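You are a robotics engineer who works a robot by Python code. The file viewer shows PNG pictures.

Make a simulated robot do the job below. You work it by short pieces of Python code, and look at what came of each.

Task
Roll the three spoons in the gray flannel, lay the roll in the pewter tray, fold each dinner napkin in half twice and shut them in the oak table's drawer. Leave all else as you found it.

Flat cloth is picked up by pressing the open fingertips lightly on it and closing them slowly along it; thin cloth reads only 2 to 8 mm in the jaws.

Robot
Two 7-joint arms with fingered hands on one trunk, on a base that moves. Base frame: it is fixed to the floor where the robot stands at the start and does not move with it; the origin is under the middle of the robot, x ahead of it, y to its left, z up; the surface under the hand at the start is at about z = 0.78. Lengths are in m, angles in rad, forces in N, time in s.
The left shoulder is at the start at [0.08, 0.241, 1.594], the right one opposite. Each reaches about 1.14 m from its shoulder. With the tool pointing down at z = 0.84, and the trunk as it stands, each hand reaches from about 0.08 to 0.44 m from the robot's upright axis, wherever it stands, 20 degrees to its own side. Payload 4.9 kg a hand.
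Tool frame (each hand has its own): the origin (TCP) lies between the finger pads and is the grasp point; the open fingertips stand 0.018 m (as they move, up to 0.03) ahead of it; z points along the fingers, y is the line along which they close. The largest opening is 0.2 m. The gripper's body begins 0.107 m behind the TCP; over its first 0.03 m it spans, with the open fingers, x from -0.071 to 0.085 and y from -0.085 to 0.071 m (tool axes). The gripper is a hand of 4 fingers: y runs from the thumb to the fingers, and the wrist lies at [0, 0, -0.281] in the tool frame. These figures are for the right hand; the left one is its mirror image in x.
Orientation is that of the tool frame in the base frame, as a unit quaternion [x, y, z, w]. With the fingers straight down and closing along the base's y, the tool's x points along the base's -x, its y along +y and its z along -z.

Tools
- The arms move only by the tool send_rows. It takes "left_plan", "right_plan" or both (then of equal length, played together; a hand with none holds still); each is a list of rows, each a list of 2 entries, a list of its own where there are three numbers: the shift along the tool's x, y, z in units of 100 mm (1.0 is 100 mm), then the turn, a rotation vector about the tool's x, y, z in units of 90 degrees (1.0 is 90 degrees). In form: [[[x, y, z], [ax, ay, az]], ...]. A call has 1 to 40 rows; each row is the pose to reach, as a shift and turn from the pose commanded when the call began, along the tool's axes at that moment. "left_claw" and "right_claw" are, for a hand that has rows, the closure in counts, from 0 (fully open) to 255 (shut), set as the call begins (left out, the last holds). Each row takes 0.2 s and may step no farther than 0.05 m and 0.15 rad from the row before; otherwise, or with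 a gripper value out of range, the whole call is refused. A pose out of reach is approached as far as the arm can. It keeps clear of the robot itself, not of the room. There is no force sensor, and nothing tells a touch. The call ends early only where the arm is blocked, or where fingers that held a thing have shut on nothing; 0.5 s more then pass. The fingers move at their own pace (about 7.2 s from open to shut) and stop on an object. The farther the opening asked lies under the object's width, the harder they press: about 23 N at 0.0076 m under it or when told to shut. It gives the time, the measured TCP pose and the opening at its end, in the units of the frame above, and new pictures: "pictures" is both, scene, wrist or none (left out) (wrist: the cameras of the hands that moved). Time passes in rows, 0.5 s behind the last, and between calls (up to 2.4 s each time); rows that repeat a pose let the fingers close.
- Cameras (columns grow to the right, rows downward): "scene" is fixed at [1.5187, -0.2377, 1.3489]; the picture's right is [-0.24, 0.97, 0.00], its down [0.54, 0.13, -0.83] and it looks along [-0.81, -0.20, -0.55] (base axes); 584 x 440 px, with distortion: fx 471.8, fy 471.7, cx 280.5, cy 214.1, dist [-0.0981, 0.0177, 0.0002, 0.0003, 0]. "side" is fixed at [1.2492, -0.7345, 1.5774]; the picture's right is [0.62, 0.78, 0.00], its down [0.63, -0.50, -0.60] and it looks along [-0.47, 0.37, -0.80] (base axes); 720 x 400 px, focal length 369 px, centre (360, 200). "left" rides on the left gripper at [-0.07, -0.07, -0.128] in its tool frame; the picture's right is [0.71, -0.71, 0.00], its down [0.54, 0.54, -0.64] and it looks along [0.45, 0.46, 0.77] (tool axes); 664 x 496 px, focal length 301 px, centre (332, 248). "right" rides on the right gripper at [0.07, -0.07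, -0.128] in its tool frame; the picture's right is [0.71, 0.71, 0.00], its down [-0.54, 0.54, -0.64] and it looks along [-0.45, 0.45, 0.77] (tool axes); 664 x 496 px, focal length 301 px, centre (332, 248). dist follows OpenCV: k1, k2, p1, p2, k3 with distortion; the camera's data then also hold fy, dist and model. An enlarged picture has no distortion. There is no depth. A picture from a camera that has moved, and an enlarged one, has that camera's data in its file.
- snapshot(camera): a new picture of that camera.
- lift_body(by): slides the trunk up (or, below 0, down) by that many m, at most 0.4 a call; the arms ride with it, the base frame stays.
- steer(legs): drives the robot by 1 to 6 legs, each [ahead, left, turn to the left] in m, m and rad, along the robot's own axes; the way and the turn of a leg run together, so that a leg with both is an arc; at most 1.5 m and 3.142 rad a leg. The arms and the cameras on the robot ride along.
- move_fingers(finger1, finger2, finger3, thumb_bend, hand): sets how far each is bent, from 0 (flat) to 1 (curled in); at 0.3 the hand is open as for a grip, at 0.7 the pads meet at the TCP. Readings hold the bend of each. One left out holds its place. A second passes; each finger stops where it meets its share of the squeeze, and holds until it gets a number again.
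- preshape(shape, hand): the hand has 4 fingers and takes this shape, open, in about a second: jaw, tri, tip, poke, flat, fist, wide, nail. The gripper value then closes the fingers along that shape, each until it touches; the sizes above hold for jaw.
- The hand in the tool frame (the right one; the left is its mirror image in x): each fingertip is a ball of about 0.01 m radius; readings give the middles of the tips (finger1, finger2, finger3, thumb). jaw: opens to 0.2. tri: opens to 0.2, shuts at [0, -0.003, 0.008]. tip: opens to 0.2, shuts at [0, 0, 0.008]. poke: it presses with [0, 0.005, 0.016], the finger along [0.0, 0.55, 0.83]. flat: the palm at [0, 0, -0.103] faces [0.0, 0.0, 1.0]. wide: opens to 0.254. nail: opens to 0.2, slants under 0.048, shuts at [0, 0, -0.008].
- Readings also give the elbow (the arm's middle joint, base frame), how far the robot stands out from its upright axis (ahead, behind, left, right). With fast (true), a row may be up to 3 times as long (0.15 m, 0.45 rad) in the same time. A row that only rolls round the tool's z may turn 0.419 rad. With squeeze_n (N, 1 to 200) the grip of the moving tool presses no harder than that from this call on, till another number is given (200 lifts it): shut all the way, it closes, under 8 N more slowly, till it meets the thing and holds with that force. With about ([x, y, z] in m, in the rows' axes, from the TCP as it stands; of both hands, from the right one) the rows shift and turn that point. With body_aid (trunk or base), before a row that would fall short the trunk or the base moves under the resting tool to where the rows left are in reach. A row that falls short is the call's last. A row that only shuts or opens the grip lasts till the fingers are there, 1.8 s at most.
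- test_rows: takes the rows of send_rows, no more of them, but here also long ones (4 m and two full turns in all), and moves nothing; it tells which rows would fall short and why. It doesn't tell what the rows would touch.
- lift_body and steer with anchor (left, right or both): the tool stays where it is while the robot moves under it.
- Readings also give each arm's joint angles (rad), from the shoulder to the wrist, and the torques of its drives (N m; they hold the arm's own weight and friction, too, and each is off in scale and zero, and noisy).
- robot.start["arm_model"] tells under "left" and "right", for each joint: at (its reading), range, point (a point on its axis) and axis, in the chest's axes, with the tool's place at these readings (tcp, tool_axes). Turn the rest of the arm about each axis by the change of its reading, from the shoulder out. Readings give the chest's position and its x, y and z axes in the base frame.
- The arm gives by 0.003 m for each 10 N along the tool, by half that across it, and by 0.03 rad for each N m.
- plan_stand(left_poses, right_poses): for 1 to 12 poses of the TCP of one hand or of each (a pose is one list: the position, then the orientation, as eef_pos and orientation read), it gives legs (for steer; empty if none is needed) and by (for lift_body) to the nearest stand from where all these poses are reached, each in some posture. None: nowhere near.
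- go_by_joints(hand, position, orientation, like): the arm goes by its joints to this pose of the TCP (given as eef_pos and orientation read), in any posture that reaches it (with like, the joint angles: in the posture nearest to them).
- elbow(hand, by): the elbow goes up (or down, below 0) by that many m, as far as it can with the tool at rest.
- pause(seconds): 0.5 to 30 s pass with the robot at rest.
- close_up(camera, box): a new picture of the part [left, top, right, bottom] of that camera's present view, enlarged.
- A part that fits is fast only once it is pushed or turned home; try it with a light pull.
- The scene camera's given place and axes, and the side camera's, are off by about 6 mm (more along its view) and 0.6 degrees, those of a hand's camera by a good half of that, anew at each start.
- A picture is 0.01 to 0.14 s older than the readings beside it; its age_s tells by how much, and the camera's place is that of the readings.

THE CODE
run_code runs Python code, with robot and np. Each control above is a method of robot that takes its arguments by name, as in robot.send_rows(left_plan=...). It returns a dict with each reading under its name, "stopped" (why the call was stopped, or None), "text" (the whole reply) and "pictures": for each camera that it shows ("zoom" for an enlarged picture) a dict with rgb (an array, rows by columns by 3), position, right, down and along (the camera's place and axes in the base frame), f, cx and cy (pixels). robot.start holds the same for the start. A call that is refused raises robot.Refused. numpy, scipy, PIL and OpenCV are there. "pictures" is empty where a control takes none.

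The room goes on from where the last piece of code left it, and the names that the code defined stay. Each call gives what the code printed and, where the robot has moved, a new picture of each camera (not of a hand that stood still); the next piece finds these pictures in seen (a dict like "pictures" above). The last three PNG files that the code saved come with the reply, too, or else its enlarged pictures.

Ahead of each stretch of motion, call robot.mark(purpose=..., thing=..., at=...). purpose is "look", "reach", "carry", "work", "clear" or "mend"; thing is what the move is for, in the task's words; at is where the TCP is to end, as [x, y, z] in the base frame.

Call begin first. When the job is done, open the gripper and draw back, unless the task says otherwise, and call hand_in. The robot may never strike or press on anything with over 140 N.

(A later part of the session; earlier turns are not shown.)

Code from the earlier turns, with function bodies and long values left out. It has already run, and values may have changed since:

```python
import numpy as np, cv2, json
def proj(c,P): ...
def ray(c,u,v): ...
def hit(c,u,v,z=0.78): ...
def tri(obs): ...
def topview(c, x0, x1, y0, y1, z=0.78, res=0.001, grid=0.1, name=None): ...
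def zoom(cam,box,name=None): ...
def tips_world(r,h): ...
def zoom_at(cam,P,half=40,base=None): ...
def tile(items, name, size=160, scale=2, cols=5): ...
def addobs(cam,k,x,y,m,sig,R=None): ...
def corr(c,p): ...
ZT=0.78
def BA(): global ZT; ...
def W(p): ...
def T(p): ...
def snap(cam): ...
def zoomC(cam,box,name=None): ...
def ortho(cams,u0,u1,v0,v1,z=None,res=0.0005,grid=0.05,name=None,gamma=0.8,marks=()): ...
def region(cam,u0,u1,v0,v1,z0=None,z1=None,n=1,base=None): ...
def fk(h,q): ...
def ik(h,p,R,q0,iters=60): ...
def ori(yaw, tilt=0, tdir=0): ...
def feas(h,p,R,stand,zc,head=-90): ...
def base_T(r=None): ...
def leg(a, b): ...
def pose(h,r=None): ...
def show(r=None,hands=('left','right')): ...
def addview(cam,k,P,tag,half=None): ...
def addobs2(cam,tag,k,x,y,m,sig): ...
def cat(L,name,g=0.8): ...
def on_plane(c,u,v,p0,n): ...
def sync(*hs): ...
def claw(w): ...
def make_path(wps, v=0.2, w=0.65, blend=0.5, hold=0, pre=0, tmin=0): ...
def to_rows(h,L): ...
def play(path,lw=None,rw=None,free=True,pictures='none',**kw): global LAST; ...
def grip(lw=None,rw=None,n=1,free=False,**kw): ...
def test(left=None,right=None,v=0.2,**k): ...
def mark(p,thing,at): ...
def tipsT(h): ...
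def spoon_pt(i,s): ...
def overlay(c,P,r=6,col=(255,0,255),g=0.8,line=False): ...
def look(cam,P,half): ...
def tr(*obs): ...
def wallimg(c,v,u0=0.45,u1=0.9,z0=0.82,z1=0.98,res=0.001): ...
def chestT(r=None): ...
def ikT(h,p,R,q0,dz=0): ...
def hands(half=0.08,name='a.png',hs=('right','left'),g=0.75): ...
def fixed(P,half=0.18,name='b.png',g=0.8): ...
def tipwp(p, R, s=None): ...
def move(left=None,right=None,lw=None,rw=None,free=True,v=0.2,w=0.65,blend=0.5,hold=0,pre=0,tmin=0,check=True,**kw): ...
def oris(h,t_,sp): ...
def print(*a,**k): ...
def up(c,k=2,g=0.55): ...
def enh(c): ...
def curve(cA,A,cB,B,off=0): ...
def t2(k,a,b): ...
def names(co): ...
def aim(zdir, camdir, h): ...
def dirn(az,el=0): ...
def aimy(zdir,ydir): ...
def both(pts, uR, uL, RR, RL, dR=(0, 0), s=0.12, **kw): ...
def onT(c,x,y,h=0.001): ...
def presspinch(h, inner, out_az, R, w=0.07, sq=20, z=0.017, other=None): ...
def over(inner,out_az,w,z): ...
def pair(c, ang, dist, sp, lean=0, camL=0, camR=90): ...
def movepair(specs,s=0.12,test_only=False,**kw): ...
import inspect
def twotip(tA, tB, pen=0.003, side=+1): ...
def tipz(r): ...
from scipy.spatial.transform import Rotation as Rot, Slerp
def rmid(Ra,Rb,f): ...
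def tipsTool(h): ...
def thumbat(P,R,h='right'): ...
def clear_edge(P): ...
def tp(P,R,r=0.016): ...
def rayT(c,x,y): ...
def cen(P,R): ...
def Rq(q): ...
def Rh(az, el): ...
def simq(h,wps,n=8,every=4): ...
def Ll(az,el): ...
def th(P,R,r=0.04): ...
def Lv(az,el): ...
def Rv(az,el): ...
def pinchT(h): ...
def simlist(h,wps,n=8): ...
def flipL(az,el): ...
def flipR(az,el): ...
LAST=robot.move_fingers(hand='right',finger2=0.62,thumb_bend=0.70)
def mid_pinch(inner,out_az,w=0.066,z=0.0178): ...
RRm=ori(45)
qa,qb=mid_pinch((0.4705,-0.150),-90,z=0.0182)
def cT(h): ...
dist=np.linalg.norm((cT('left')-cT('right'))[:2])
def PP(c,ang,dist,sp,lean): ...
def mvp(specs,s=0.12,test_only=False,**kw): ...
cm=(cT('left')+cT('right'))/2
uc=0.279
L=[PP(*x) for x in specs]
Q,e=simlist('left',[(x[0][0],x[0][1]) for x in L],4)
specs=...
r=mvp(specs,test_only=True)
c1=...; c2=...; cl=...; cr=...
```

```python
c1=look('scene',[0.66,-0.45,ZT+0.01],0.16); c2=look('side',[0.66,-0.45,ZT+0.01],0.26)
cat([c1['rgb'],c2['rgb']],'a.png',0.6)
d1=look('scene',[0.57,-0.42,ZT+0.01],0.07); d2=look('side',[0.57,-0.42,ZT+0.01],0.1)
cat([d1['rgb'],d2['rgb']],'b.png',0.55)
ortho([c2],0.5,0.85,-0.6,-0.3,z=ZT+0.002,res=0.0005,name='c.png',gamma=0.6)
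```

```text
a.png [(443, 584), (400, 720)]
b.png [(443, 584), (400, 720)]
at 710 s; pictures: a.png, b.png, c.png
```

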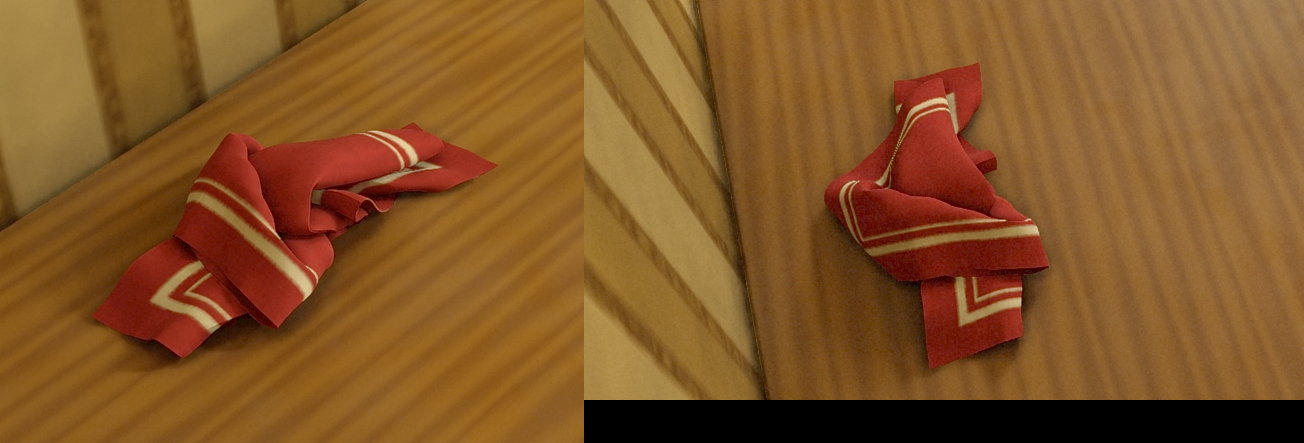

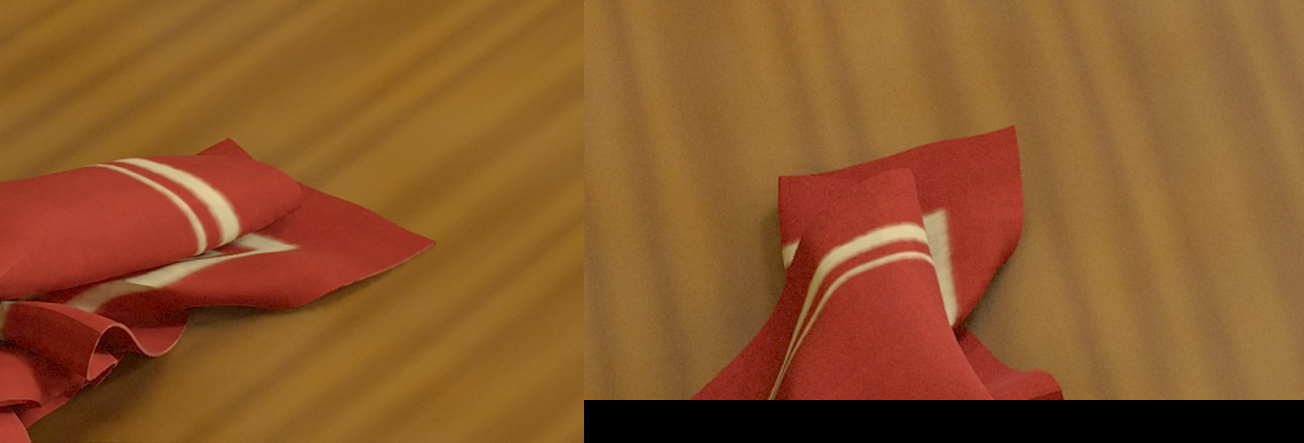

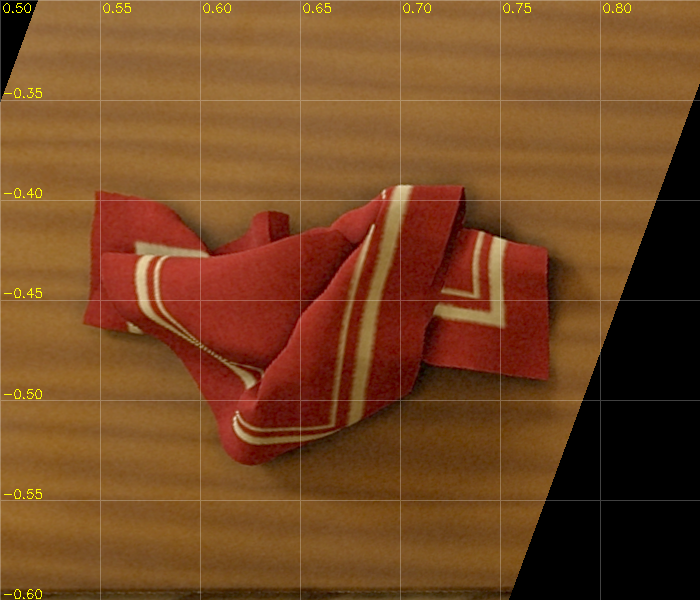

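```python
P1=tr((d1,436,241),(d2,1015-584,126)); tr((d1,300,247),(d2,946-584,209)); tr((d1,303,200),(d2,910-584,168))
pL,RL_=pose('left'); pR,RR_=pose('right')
mark('clear','green dinner napkin',pL+np.array([0.01,0.07,0.08]))
move(left=[(pL,RL_)],right=[(pR,RR_)],lw=0.036,rw=0.032,free=False,hold=5)
move(left=[(pL+np.array([0.006,0.03,0.008]),RL_,0.06),(pL+np.array([0.03,0.06,0.07]),RL_,0.12)],right=[(pR+np.array([0.0,0.03,0.008]),RR_,0.06),(pR+np.array([-0.01,0.07,0.09]),RR_,0.12)],free=False)
show()
c1=look('scene',[0.28,-0.05,ZT],0.16); c2=look('side',[0.28,-0.05,ZT],0.18)
cat([c1['rgb'],c2['rgb']],'a.png',0.55)
cl=snap('left'); ortho([cl],0.0,0.45,-0.2,0.08,z=ZT+0.008,res=0.0006,name='c.png',gamma=0.6)
```

```text
[ 0.547  -0.3944  0.001 ] err 0.5
[ 0.5681 -0.4197  0.0023] err 0.4
[ 0.5567 -0.4263  0.0081] err 0.7
rows 8 err mm/deg {'left': ([-0.3, 0.0, 0.4], np.float64(0.0)), 'right': ([0.2, 0.1, -0.0], np.float64(0.0))} w {'left': 0.0366, 'right': 0.0316}
rows 9 err mm/deg {'left': ([-0.7, -0.3, 0.6], np.float64(0.1)), 'right': ([0.5, -0.0, -0.5], np.float64(0.0))} w {'left': 0.0366, 'right': 0.0316}
t 715.4 stopped None base [ 0.366  0.522 -1.567] chest z 1.4381
left [0.3797 0.0856 0.8739] y [ 0.68  0.36 -0.64] z [-0.28 -0.68 -0.68] w 0.0366 jaw q [ 1.07  0.84 -2.53  2.28 -0.36 -1.3  -2.3 ] elb [0.87 0.28 1.12]
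right [0.1984 0.0962 0.8927] y [ 0.68 -0.36  0.64] z [ 0.27 -0.68 -0.68] w 0.0316 jaw q [ 0.1  -0.71 -0.03  2.41  0.39 -0.97 -1.08] elb [0.15 0.7  1.07]
a.png [(443, 584), (400, 720)]
at 715 s; pictures: scene, right, left, side, a.png, c.png
```

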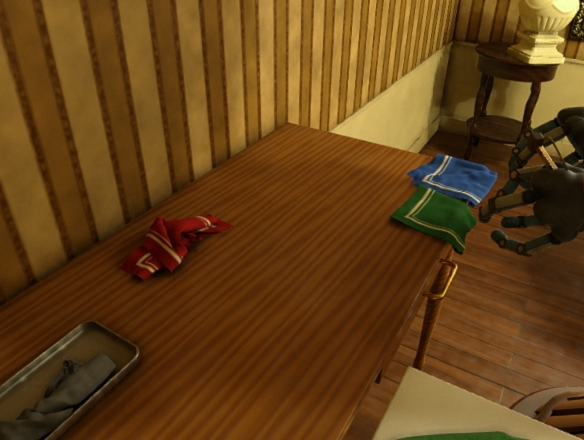

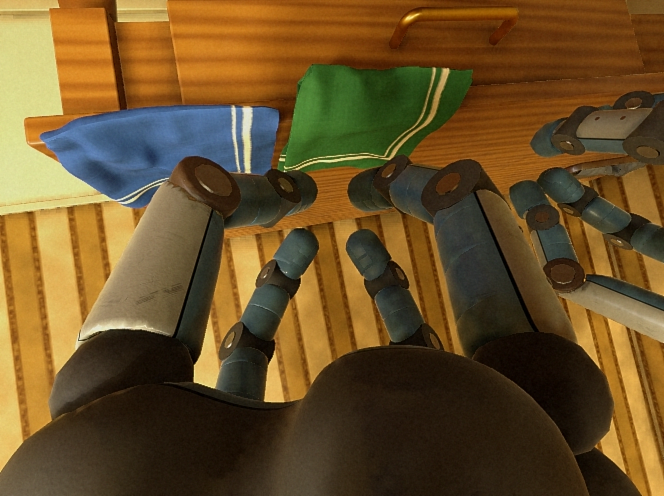

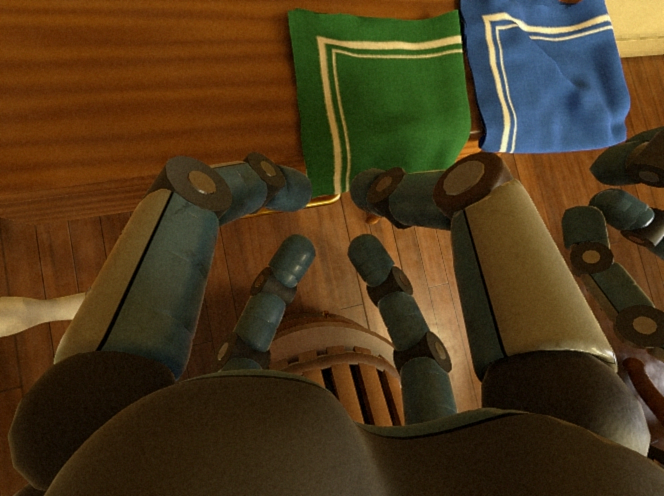

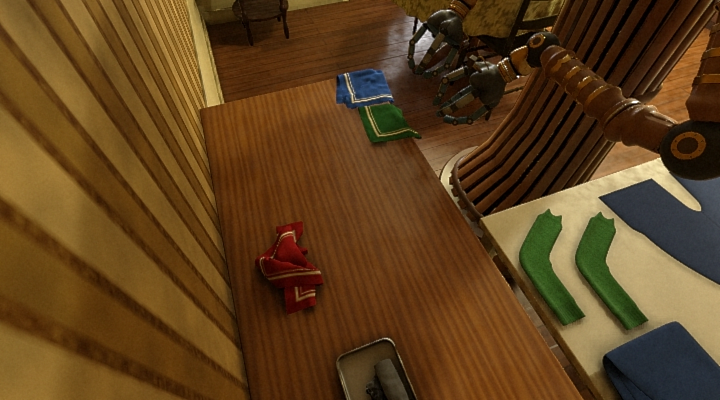

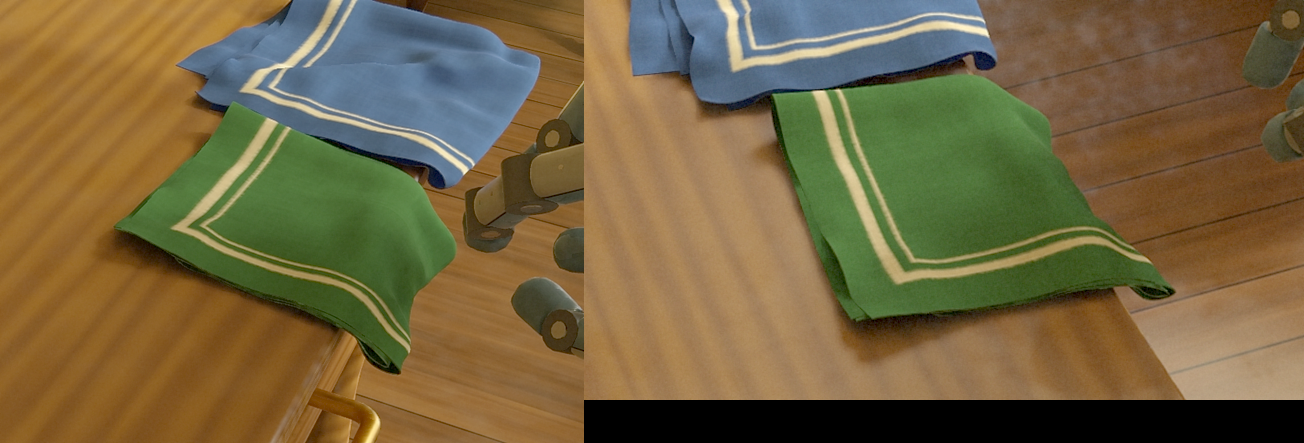

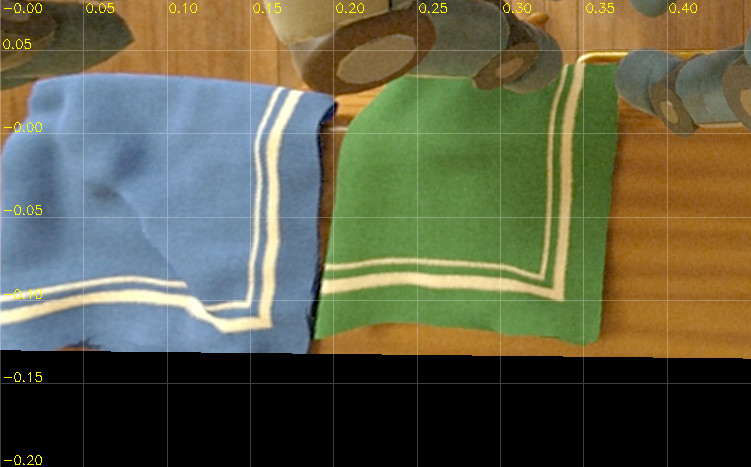

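```python
def Ltilt(yaz,tilt):
    R0_=aimy([0,0,-1],dirn(yaz,0)); return Rot.from_rotvec([-np.radians(tilt),0,0]).as_matrix()@R0_
Rd0=Ltilt(135,28); print(np.round(Rd0,2))
r_=0.016
def lowtip(R,r=r_):
    c=[R@np.array([x,y,0.008]) for x,y in ((r,0),(0,r),(-r,0),(0,-r))]; return min(k[2] for k in c)
def dragpose(cx,cy,R,h=0.0103):
    # centre of the four tips at (cx,cy); lowest tip centre at height h
    return np.array([cx-R[0,2]*0.008,cy-R[1,2]*0.008,ZT+h-lowtip(R)])
p0=dragpose(0.568,-0.409-0.0113*np.cos(np.radians(28)),Rd0)
pL,RL_=pose('left')
wps=[(np.array([0.50,-0.12,ZT+0.11]),rmid(RL_,Rd0,0.6)),(p0+np.array([0,0.025,0.04]),Rd0),(p0+np.array([0,0.004,0.014]),Rd0,0.08)]
r=test(left=wps); Q,e=simlist('left',wps,4); print(np.round(Q[3::4],2),e)
if 'every row' in r['text']:
    mark('reach','red dinner napkin',p0)
    move(left=wps,lw=0.012)
    print(np.round(tipsT('left')-[0,0,ZT],4))
    cl=snap('left'); d1=look('scene',[0.57,-0.41,ZT+0.01],0.08); d2=look('side',[0.57,-0.41,ZT+0.01],0.1)
    cat([d1['rgb'],d2['rgb']],'a.png',0.55)
    ortho([cl],0.48,0.68,-0.5,-0.34,z=ZT+0.002,res=0.0003,name='c.png',gamma=0.6,marks=[(0.5567,-0.409),(0.5793,-0.409)])
```

```text
[[-0.71 -0.71  0.  ]
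 [-0.62  0.62 -0.47]
 [ 0.33 -0.33 -0.88]]
TEST 20 every row is in reach
left fingertips at the last pose, as now bent (base frame): [[0.786, -0.542, 0.8], [0.748, -0.529, 0.8], [0.737, -0.563, 0.818], [0.775, -0.575, 0.818]]
[[ 1.2   0.62 -1.92  2.04  0.1  -1.31 -2.08]
 [ 0.43  0.82 -1.1   1.03  0.48 -1.07 -1.85]
 [ 0.34  0.86 -1.07  0.84  0.52 -0.96 -1.89]] 0.0004600231685175825
rows 20 err mm/deg {'left': ([0.9, 0.7, -0.2], np.float64(0.4))} w {'left': 0.0121}
[[ 0.5801 -0.4046  0.0242]
 [ 0.5577 -0.4047  0.0233]
 [ 0.5584 -0.4234  0.035 ]
 [ 0.5799 -0.4239  0.0339]]
a.png [(443, 584), (400, 720)]
at 720 s; pictures: scene, left, side, a.png, c.png
```

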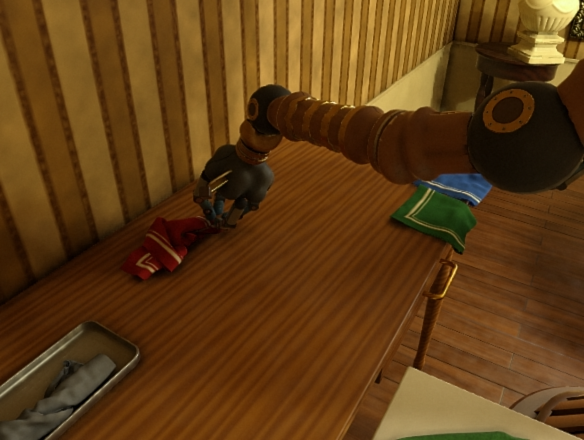

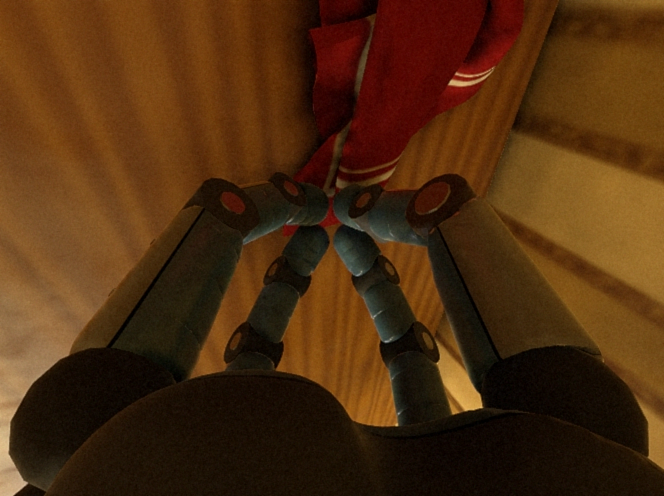

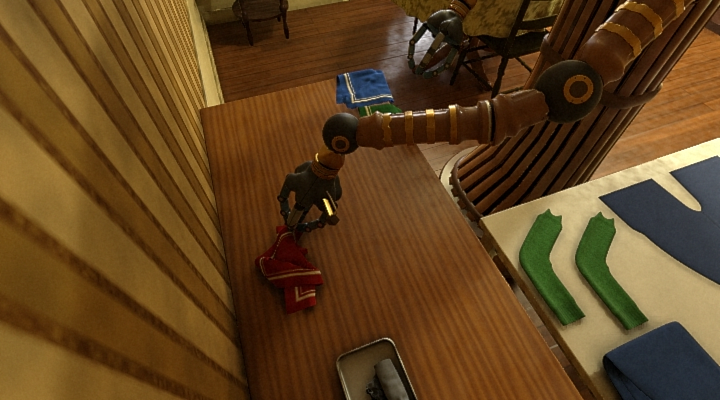

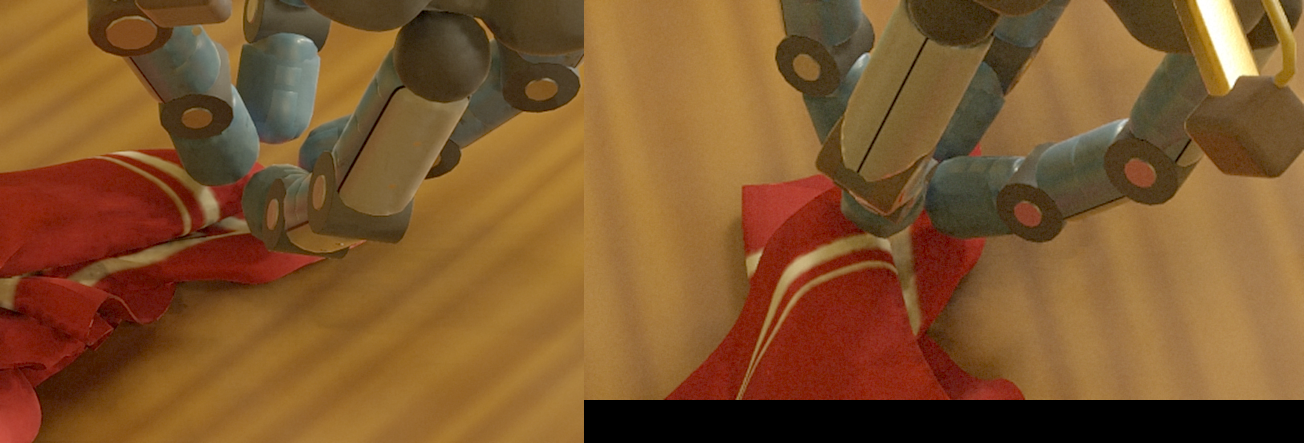

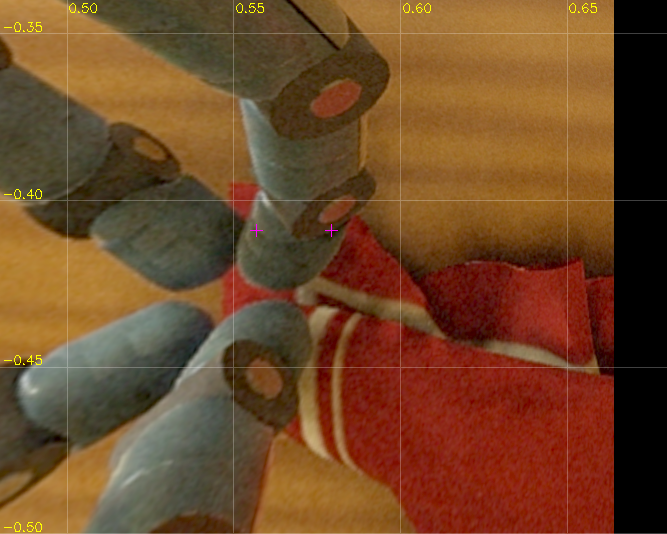

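```python
p0=dragpose(0.5675,-0.4215,Rd0)
mark('work','red dinner napkin',[0.55,-0.1,ZT+0.018])
move(left=[(p0,Rd0)],v=0.04,free=False)
wps=[]
for f in np.linspace(0,1,7)[1:]:
    R=Ltilt(135-45*f,28-24*f); wps.append((dragpose(0.5675-0.0175*f,-0.4215+0.33*f,R),R))
r=test(left=wps)
if 'every row' in r['text']:
    move(left=wps,v=0.11,free=False)
    show(); print(np.round(tipsT('left')-[0,0,ZT],4))
    cl=look('left',[0.55,-0.09,ZT],0.06); d1=look('scene',[0.55,-0.14,ZT+0.01],0.14); d2=look('side',[0.55,-0.14,ZT+0.01],0.16)
    cat([d1['rgb'],d2['rgb']],'a.png',0.55)
    ortho([cl],0.47,0.63,-0.16,-0.03,z=ZT+0.002,res=0.0003,name='c.png',gamma=0.6)
```

```text
rows 5 err mm/deg {'left': ([0.2, -0.6, 1.3], np.float64(0.4))} w {'left': 0.0121}
TEST 11 every row is in reach
left fingertips at the last pose, as now bent (base frame): [[0.86, -0.245, 0.79], [0.851, -0.226, 0.789], [0.832, -0.235, 0.79], [0.841, -0.255, 0.791]]
rows 18 err mm/deg {'left': ([0.6, 0.3, 1.8], np.float64(0.2))} w {'left': 0.0127}
t 725.1 stopped None base [ 0.366  0.522 -1.567] chest z 1.4379
left [ 0.5506 -0.0907  0.8004] y [ 0.    1.   -0.07] z [-0.   -0.07 -1.  ] w 0.0127 jaw q [ 0.96  0.66 -1.63  1.71  0.61 -1.59 -2.41] elb [0.81 0.26 1.08]
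right [0.1983 0.0963 0.8926] y [ 0.68 -0.36  0.64] z [ 0.27 -0.68 -0.68] w 0.0316 jaw q [ 0.1  -0.71 -0.03  2.41  0.39 -0.97 -1.08] elb [0.15 0.7  1.07]
[[ 0.5663 -0.0919  0.0133]
 [ 0.5508 -0.0754  0.012 ]
 [ 0.5356 -0.0912  0.0139]
 [ 0.5507 -0.1065  0.0137]]
a.png [(443, 584), (400, 720)]
at 725 s; pictures: scene, left, side, a.png, c.png
```

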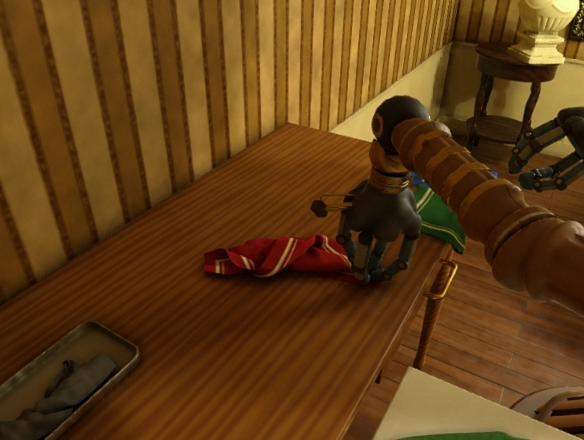

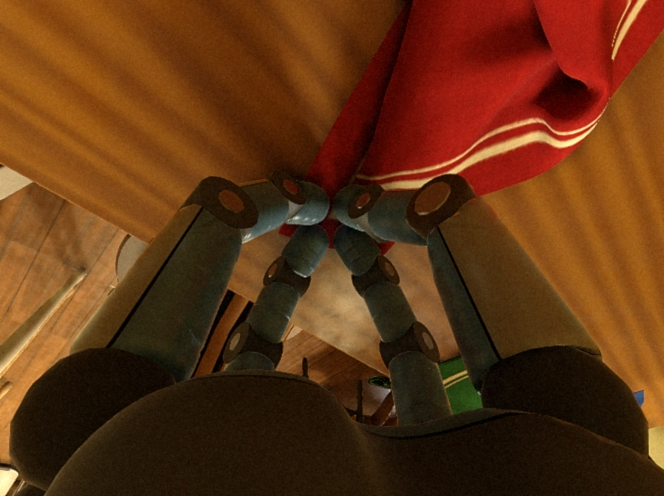

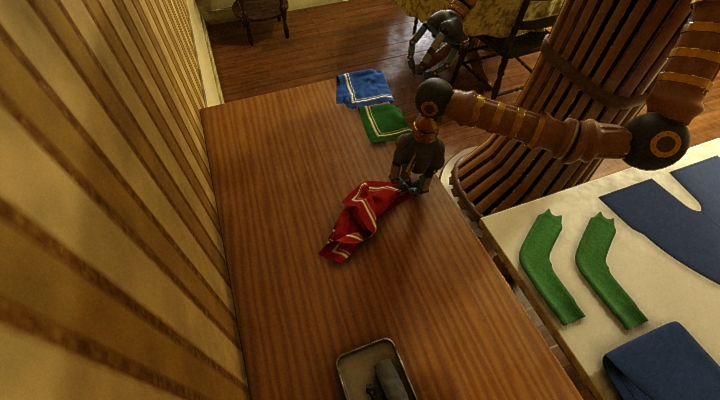

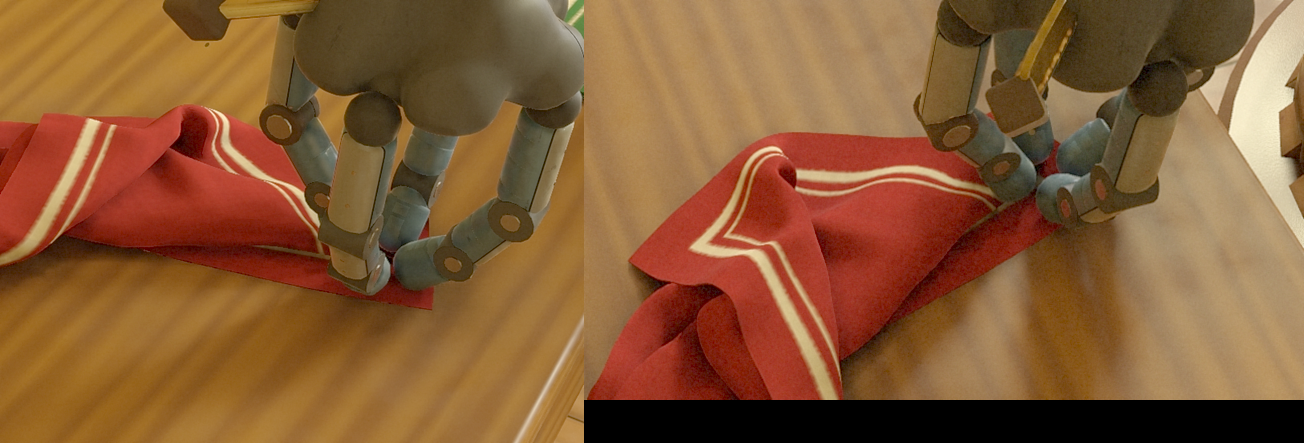

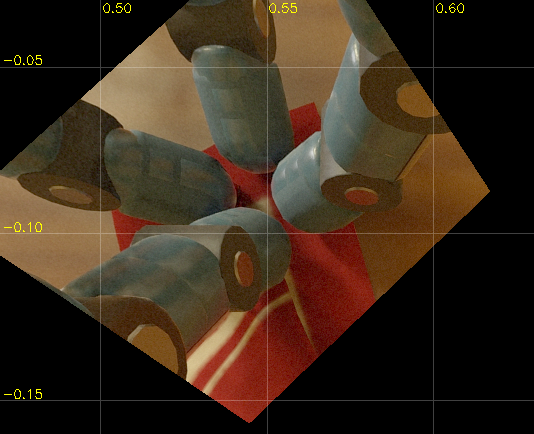

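```python
wps=[]
for f in np.linspace(0,1,4)[1:]:
    R=Ltilt(90+10*f,4-11*f); wps.append((dragpose(0.55,-0.0915+0.094*f,R),R))
Re=wps[-1][1]; pe=wps[-1][0]
Rf1=flipL(-90,-55); Rf2=flipL(-90,-22)
def lowat(P,R,r=0.0325,h='left'): return np.array([P[0],P[1],ZT+P[2]])-R@np.array([0,r,0.008])
w2=[(pe+np.array([0,0.003,0.022]),Re,0.06),(lowat([0.55,0.06,0.04],Rf1),Rf1),(lowat([0.55,0.075,0.0],Rf2),Rf2)]
r=test(left=wps+w2); Q,e=simlist('left',wps+w2,4); print(np.round(Q[3::4],2),e)
if 'every row' in r['text']:
    move(left=wps,v=0.09,free=False)
    move(left=w2[:1],free=False)
    move(left=w2[1:],lw=0.045)
    show()
    cl=look('left',[0.555,0.01,ZT],0.06); d1=look('scene',[0.555,0.0,ZT],0.07); d2=look('side',[0.555,0.0,ZT],0.08)
    cat([d1['rgb'],d2['rgb']],'a.png',0.55); cat([cl['rgb']],'b.png',0.55)
```

```text
TEST 17 every row is in reach
left fingertips at the last pose, as now bent (base frame): [[0.91, -0.099, 0.809], [0.897, -0.088, 0.793], [0.881, -0.089, 0.808], [0.893, -0.099, 0.823]]
[[ 0.98  0.63 -1.63  1.72  0.63 -1.65 -2.36]
 [ 1.03  0.6  -1.65  1.76  0.64 -1.72 -2.31]
 [ 1.07  0.57 -1.68  1.79  0.66 -1.79 -2.25]
 [ 1.08  0.58 -1.67  1.84  0.67 -1.84 -2.23]
 [ 1.58  0.77 -2.45  2.26 -0.08 -1.31 -2.04]
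 [ 0.75  0.85 -2.45  1.99 -0.41 -1.8  -1.24]] 0.13626803590914147
rows 8 err mm/deg {'left': ([0.2, -0.7, 2.1], np.float64(0.7))} w {'left': 0.0121}
rows 5 err mm/deg {'left': ([1.4, 0.1, -1.2], np.float64(0.3))} w {'left': 0.0115}
Traceback (most recent call last):
  File "code244", line 12, in <module>
    move(left=w2[1:],lw=0.045)
    ~~~~^^^^^^^^^^^^^^^^^^^^^^
  File "code59", line 9, in move
    if 'every row is in reach' not in r['text']: raise RuntimeError('NOT MOVED: '+r['text'].split('\n')[0])
                                                 ^^^^^^^^^^^^^^^^^^^^^^^^^^^^^^^^^^^^^^^^^^^^^^^^^^^^^^^^^^
RuntimeError: NOT MOVED: left hand would fall short: row 9, 10, 11, 12, 13 (row 9: joint 3 at its end (1 is at the shoulder); short by 0.008 m and 0.087 rad; another posture of the arm reaches the last pose; with body_aid the robot looks for a place from which the rows are in reach)
at 729 s; pictures: scene, left, side
```

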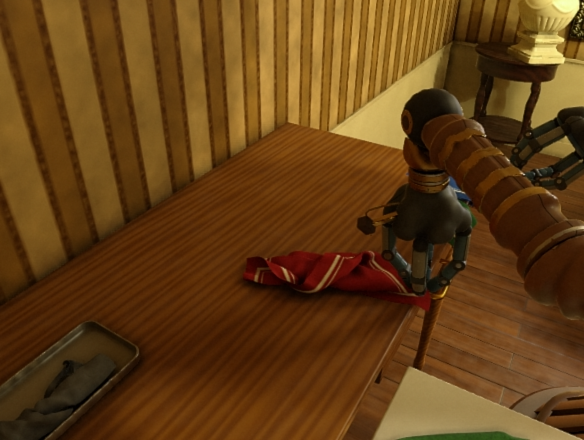

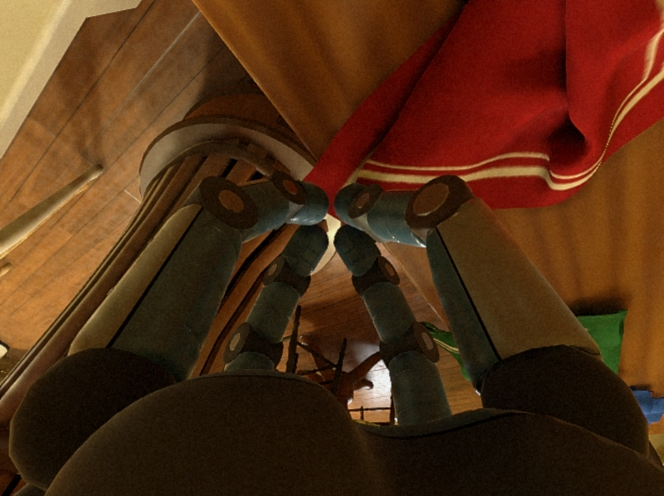

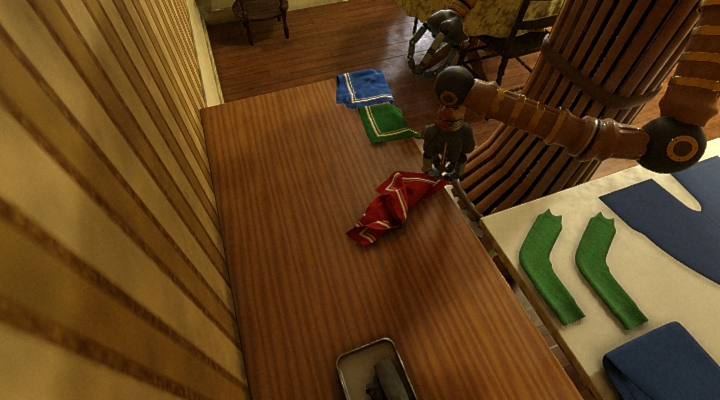

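```python
show()
cl=look('left',[0.555,0.01,ZT],0.05); d1=look('scene',[0.555,0.01,ZT],0.06); d2=look('side',[0.555,0.01,ZT],0.07)
cat([d1['rgb'],d2['rgb']],'a.png',0.55)
def lowpose(P,az,el,roll=0,r=0.0325):
    R=flipL(az,el)@Rot.from_rotvec([0,0,np.radians(roll)]).as_matrix(); return lowat(P,R,r),R
for az,el in [(-100,-10),(-105,-10),(-110,-10),(-115,-10),(-105,-25),(-110,-20)]:
    w2=[lowpose([0.56,0.05,0.04],az,-55),lowpose([0.555,0.045,-0.018],az,el),lowpose([0.55,0.012,-0.018],az,el)]
    Q,e=simlist('left',w2,4); print(az,el,np.round(Q[7],2),round(e,4))
```

```text
t 728.8 stopped None base [ 0.366  0.522 -1.567] chest z 1.4388
left [0.5514 0.0046 0.8202] y [-0.17  0.98  0.12] z [ 0.    0.12 -0.99] w 0.0115 jaw q [ 1.09  0.64 -1.72  1.86  0.72 -1.79 -2.18] elb [0.82 0.29 1.08]
right [0.1985 0.0962 0.8931] y [ 0.68 -0.36  0.64] z [ 0.27 -0.68 -0.68] w 0.0316 jaw q [ 0.1  -0.71 -0.03  2.41  0.39 -0.97 -1.08] elb [0.15 0.7  1.07]
a.png [(443, 584), (400, 720)]
-100 -10 [ 1.61  0.73 -2.41  1.73 -1.12 -0.35 -1.34] 0.1674
-105 -10 [ 1.65  0.59 -2.41  1.28 -2.61 -0.63  0.  ] 0.1572
-110 -10 [ 1.74  0.7  -2.39  1.5   0.1   0.39 -2.69] 0.1419
-115 -10 [ 1.74  0.8  -2.54  1.64 -2.46 -0.37 -0.11] 0.0877
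-105 -25 [ 1.63  0.86 -2.53  1.98 -0.51 -0.57 -1.86] 0.0808
-110 -20 [ 1.73  0.85 -2.53  1.89 -0.77 -0.27 -1.7 ] 0.0844
at 729 s; pictures: a.png
```

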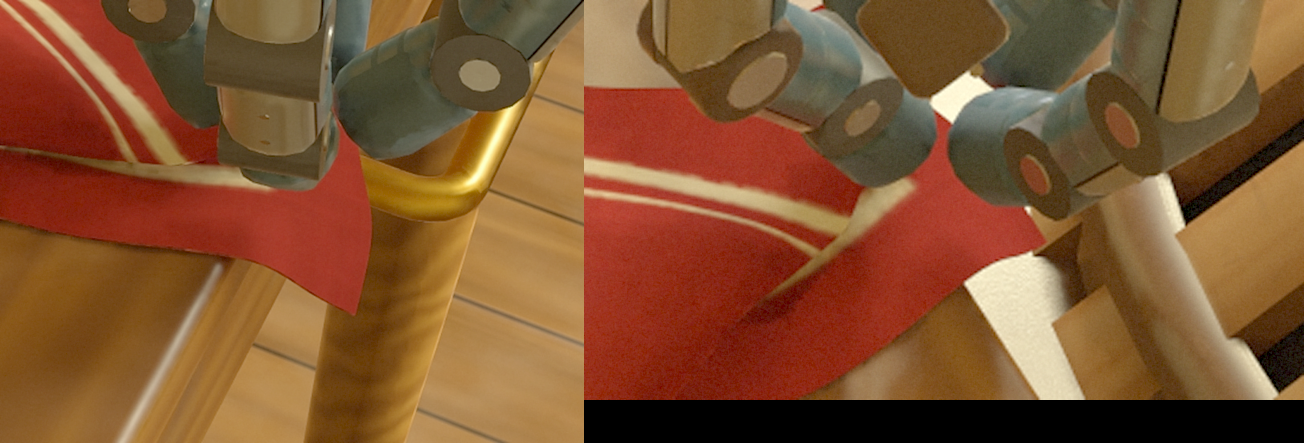

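```python
A_=tr((d1,355,316),(d2,1047-584,247)); onT(d2,915-584,185,0.002); onT(d2,850-584,225,0.008); onT(d2,868-584,190,0.008)
for dv in (0.06,0.09,0.12):
    q=np.array(LAST['left_joint angles']); p0_,R0_=pose('left'); emax=0
    w2=[lowpose([0.56,0.07,0.04],-92,-55),lowpose([0.555,0.05,-0.02],-92,-8),lowpose([0.55,0.012,-0.02],-92,-8)]
    for w_ in w2:
        p1=w_[0]-np.array([0,dv,0])
        for f in np.linspace(0,1,7)[1:]:
            q,e,el=ikT('left',p0_+(p1-p0_)*f,rmid(R0_,w_[1],f),q); emax=max(emax,e)
        p0_,R0_=p1,w_[1]; print(dv,np.round(q,2),round(float(emax),4),np.round(el+[0,dv,0],2))
```

```text
[ 0.5646  0.0291 -0.0106] err 0.3
[0.5502 0.0049]
[ 0.5589 -0.0149]
[ 0.5522 -0.0076]
0.06 [ 1.48  0.78 -2.3   2.18  0.03 -1.26 -2.1 ] 0.0001 [0.9  0.45 1.1 ]
0.06 [ 1.35  0.56 -2.52  1.6  -1.26 -1.17 -1.2 ] 0.0864 [0.82 0.36 1.07]
0.06 [ 1.35  0.64 -2.52  1.62 -1.3  -1.09 -1.12] 0.0869 [0.85 0.34 1.09]
0.09 [ 1.43  0.76 -2.22  2.12  0.08 -1.25 -2.14] 0.0001 [0.89 0.46 1.1 ]
0.09 [ 1.5   0.59 -2.53  1.63 -1.38 -0.97 -1.15] 0.0626 [0.86 0.42 1.09]
0.09 [ 1.36  0.66 -2.53  1.59 -1.29 -1.03 -1.07] 0.0626 [0.85 0.46 1.06]
0.12 [ 1.37  0.74 -2.13  2.06  0.11 -1.24 -2.18] 0.0001 [0.88 0.48 1.09]
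0.12 [ 1.23  0.73 -2.52  1.6  -1.23 -1.13 -1.03] 0.0305 [0.83 0.53 1.05]
0.12 [ 1.36  0.65 -2.48  1.57 -1.31 -0.98 -1.06] 0.0305 [0.84 0.49 1.06]
at 729 s; pictures: none, as the robot has not moved
```

```python
def simshift(h,wps,dv=0,dz=0,du=0,n=6,q=None):
    q=np.array(LAST[h+'_joint angles']) if q is None else q; p0_,R0_=pose(h); p0_=p0_+[0,0,dz]; emax=0; out=[]
    for w_ in wps:
        p1=w_[0]-np.array([du,dv,0])
        for f in np.linspace(0,1,n+1)[1:]:
            q,e,el=ikT(h,p0_+(p1-p0_)*f,rmid(R0_,w_[1],f),q,dz); emax=max(emax,e)
        p0_,R0_=p1,w_[1]; out.append((np.round(q,2),np.round(el+[du,dv,0],2)))
    return out,round(float(emax),4)
for dv,dz,az in [(0.09,-0.1,-92),(0.09,-0.15,-92),(0.12,-0.1,-92),(0.06,-0.15,-95),(0.0,-0.15,-110),(0.09,-0.1,-100)]:
    w2=[lowpose([0.56,0.06,0.05],az,-55),lowpose([0.555,0.045,-0.024],az,-8),lowpose([0.55,0.012,-0.024],az,-8)]
    o,e=simshift('left',w2,dv,dz); print(dv,dz,az,e,o[1],o[2][0])
```

```text
0.09 -0.1 -92 0.0599 (array([ 1.47,  0.74, -2.52,  1.94, -1.18, -1.05, -1.37]), array([0.91, 0.39, 1.04])) [ 1.36  0.79 -2.52  1.89 -1.11 -1.1  -1.28]
0.09 -0.15 -92 0.0571 (array([ 1.13,  1.  , -2.49,  2.08, -0.95, -1.38, -1.28]), array([0.9 , 0.47, 0.96])) [ 1.37  0.86 -2.52  2.03 -1.06 -1.15 -1.34]
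0.12 -0.1 -92 0.0161 (array([ 1.38,  0.79, -2.52,  1.9 , -1.11, -1.08, -1.28]), array([0.9 , 0.48, 1.  ])) [ 1.35  0.78 -2.48  1.86 -1.12 -1.05 -1.26]
0.06 -0.15 -95 0.0938 (array([ 1.23,  0.92, -2.46,  2.15, -0.84, -1.27, -1.45]), array([0.93, 0.37, 1.01])) [ 1.23  0.97 -2.46  2.08 -1.01 -1.21 -1.31]
0.0 -0.15 -110 0.1026 (array([ 1.83,  0.99, -2.46,  2.18, -0.73, -0.24, -1.74]), array([0.96, 0.51, 1.02])) [ 1.83  0.92 -2.46  2.13 -0.87 -0.26 -1.65]
0.09 -0.1 -100 0.0557 (array([ 1.44,  0.86, -2.52,  1.94, -1.14, -0.87, -1.26]), array([0.93, 0.47, 1.03])) [ 1.53  0.8  -2.52  1.9  -1.23 -0.8  -1.25]
at 729 s; pictures: none, as the robot has not moved
```

```python
mark('reach','red dinner napkin',[0.555,0.045,ZT])
LAST=robot.elbow(hand='left',by=-0.12); sync(); show()
w2=[lowpose([0.558,0.06,0.05],-92,-55),lowpose([0.557,0.055,-0.028],-92,-8)]
r=test(left=w2+[lowpose([0.553,0.012,-0.028],-92,-8)])
```

```text
t 730.4 stopped None base [ 0.366  0.522 -1.567] chest z 1.4386
left [0.5506 0.0045 0.8203] y [-0.17  0.98  0.12] z [-0.    0.12 -0.99] w 0.0115 jaw q [ 1.06  0.25 -1.37  1.85  0.31 -2.   -2.57] elb [0.69 0.35 1.01]
right [0.1979 0.0964 0.8927] y [ 0.68 -0.36  0.64] z [ 0.27 -0.68 -0.68] w 0.0316 jaw q [ 0.1  -0.71 -0.03  2.41  0.39 -0.97 -1.08] elb [0.15 0.7  1.07]
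TEST 16 left hand would fall short: row 9, 10, 11, 12, 13, 14, 15, 16 (row 9: joint 3 at its end (1 is at the shoulder); short by 0.007 m and 0.087 rad; another posture of the arm reaches the last pose; with body_aid the robot looks for a place from which the rows are in reach)
left fingertips at the last pose, as now bent (base frame): [[0.895, -0.153, 0.784], [0.881, -0.145, 0.767], [0.864, -0.142, 0.783], [0.879, -0.15, 0.799]]
at 730 s; pictures: scene, side
```

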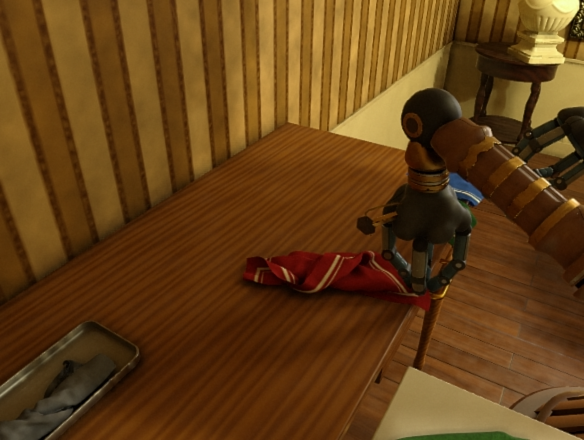

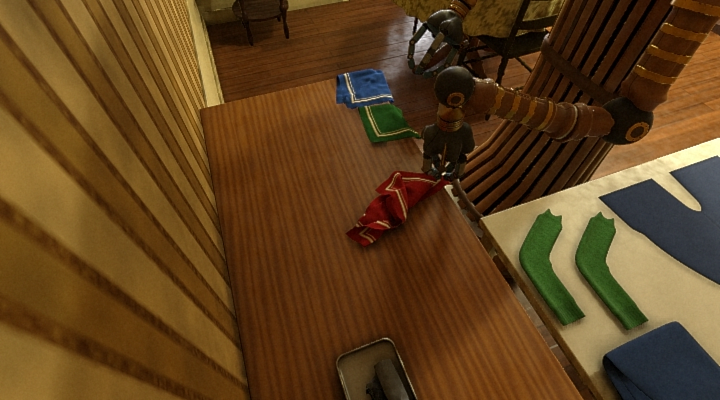

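```python
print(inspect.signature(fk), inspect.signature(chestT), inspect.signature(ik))
qL=np.array(LAST['left_joint angles'])
o=fk('left',qL); print([np.round(x,3) for x in o]); print(chestT())
```

```text
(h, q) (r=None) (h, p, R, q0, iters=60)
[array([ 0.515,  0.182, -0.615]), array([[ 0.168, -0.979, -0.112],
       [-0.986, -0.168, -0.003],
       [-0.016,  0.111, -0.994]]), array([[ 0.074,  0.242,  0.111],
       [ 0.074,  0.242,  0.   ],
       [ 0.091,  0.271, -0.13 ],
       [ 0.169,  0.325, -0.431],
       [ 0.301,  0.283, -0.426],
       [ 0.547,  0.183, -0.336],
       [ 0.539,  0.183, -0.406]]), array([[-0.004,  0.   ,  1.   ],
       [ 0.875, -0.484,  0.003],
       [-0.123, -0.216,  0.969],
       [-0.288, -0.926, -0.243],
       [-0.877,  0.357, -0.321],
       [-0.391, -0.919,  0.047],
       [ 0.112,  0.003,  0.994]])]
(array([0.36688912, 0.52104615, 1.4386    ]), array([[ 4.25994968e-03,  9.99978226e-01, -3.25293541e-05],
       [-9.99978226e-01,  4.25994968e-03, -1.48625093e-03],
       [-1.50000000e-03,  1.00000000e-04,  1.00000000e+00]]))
at 730 s; pictures: none, as the robot has not moved
```

```python
def fkT(h,q):
    p,R,pts,ax=fk(h,q); cp,cR=chestT(); return cp+cR@p, cR@R, (cR@pts.T).T+cp
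print(fkT('left',qL)[0],pose('left')[0])
def jpath(h,q1,n=10):
    q0=np.array(LAST[h+'_joint angles'])
    for f in np.linspace(0,1,n+1):
        p,R,pts=fkT(h,q0+(q1-q0)*f); print(round(f,1),np.round(p-[0,0,ZT],3),'z',np.round(R[:,2],2),'elb',np.round(pts[3],2))
tgt=lowpose([0.56,0.075,0.035],-92,-30)
for seed in ([0.0,-0.6,0.1,2.1,0,-0.5,-1.5],[-0.4,-0.6,0.4,2.1,0,-0.5,-1.5]):
    q,e,el=ikT('left',tgt[0],tgt[1],np.array(seed)); print(np.round(q,2),e,np.round(el,2)); jpath('left',q)
    q2,e,el=ikT('left',*lowpose([0.553,0.012,-0.028],-92,-8),q); print(np.round(q2,2),e,np.round(el,2))
```

```text
[0.55133159 0.00757442 0.82266473] [0.55061865 0.00453405 0.8203    ]
[-0.5  -0.72  0.07  2.17 -0.64 -0.55 -2.32] 5.804371159376374e-05 [0.74 0.68 1.07]
0.0 [0.551 0.008 0.043] z [-0.    0.11 -0.99] elb [0.69 0.35 1.01]
0.1 [ 0.489 -0.025  0.05 ] z [-0.08 -0.05 -1.  ] elb [0.65 0.37 1.  ]
0.2 [ 0.44  -0.042  0.055] z [-0.14 -0.2  -0.97] elb [0.61 0.39 0.99]
0.3 [ 0.407 -0.045  0.055] z [-0.17 -0.32 -0.93] elb [0.58 0.42 0.99]
0.4 [ 0.392 -0.037  0.05 ] z [-0.17 -0.42 -0.89] elb [0.57 0.46 0.99]
0.5 [ 0.393 -0.02   0.041] z [-0.14 -0.5  -0.85] elb [0.56 0.51 1.  ]
0.6 [0.41  0.002 0.032] z [-0.1  -0.58 -0.81] elb [0.57 0.55 1.  ]
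0.7 [0.44  0.025 0.026] z [-0.05 -0.65 -0.76] elb [0.6  0.6  1.02]
0.8 [0.479 0.046 0.029] z [-0.01 -0.73 -0.69] elb [0.63 0.63 1.03]
0.9 [0.521 0.06  0.042] z [ 0.  -0.8 -0.6] elb [0.68 0.66 1.05]
1.0 [0.56  0.066 0.067] z [-0.03 -0.87 -0.5 ] elb [0.74 0.68 1.07]
[ 0.64 -0.63 -0.29  1.68 -1.03  0.48 -2.42] 0.0001757326581606837 [0.46 0.62 1.05]
[-0.65 -0.73  0.13  2.17 -0.72 -0.62 -2.17] 0.00037447732561498177 [0.77 0.66 1.08]
0.0 [0.551 0.008 0.043] z [-0.    0.11 -0.99] elb [0.69 0.35 1.01]
0.1 [ 0.486 -0.023  0.05 ] z [-0.07 -0.05 -1.  ] elb [0.65 0.37 1.  ]
0.2 [ 0.434 -0.036  0.053] z [-0.13 -0.19 -0.97] elb [0.61 0.39 0.99]
0.3 [ 0.4   -0.034  0.051] z [-0.15 -0.3  -0.94] elb [0.58 0.42 0.99]
0.4 [ 0.383 -0.021  0.044] z [-0.15 -0.39 -0.91] elb [0.57 0.47 0.99]
0.5 [ 0.385 -0.     0.033] z [-0.12 -0.47 -0.87] elb [0.57 0.51 1.  ]
0.6 [0.405 0.024 0.022] z [-0.07 -0.55 -0.83] elb [0.59 0.56 1.  ]
0.7 [0.438 0.047 0.016] z [-0.02 -0.63 -0.78] elb [0.62 0.6  1.02]
0.8 [0.479 0.063 0.02 ] z [ 0.02 -0.71 -0.7 ] elb [0.66 0.63 1.03]
0.9 [0.523 0.07  0.037] z [ 0.02 -0.79 -0.61] elb [0.71 0.65 1.05]
1.0 [0.56  0.066 0.067] z [-0.03 -0.87 -0.5 ] elb [0.77 0.66 1.08]
[-0.56 -0.55  0.09  1.68 -2.08 -0.5  -0.88] 5.636106511591794e-05 [0.72 0.61 1.04]
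at 730 s; pictures: none, as the robot has not moved
```

```python
Rt=flipL(-90,-68)
move(left=[(np.array([0.555,-0.105,ZT+0.085]),Rt)],lw=0.045)
LAST=robot.elbow(hand='left',by=-0.1); sync(); show()
w2=[lowpose([0.558,0.06,0.05],-92,-45),lowpose([0.557,0.055,-0.028],-92,-8)]
r=test(left=w2+[lowpose([0.553,0.012,-0.028],-92,-8)])
```

```text
rows 7 err mm/deg {'left': ([-0.2, 0.3, 0.5], np.float64(0.5))} w {'left': 0.044}
t 733.5 stopped None base [ 0.366  0.522 -1.567] chest z 1.4388
left [ 0.5543 -0.1046  0.8645] y [ 0.01  0.93 -0.37] z [-0.   -0.37 -0.93] w 0.044 jaw q [ 1.23  0.15 -1.47  1.97  0.06 -1.61 -2.88] elb [0.66 0.38 1.  ]
right [0.1978 0.0964 0.8926] y [ 0.68 -0.36  0.64] z [ 0.27 -0.68 -0.68] w 0.0316 jaw q [ 0.1  -0.71 -0.03  2.41  0.39 -0.97 -1.08] elb [0.15 0.7  1.07]
TEST 13 left hand would fall short: row 6, 7, 8, 9, 10, 11, 12, 13 (row 6: joint 3 at its end (1 is at the shoulder); short by 0.013 m and 0.07 rad; another posture of the arm reaches the last pose; with body_aid the robot looks for a place from which the rows are in reach)
left fingertips at the last pose, as now bent (base frame): [[0.909, -0.158, 0.783], [0.881, -0.143, 0.751], [0.849, -0.136, 0.783], [0.877, -0.152, 0.814]]
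at 734 s; pictures: scene, left, side
```

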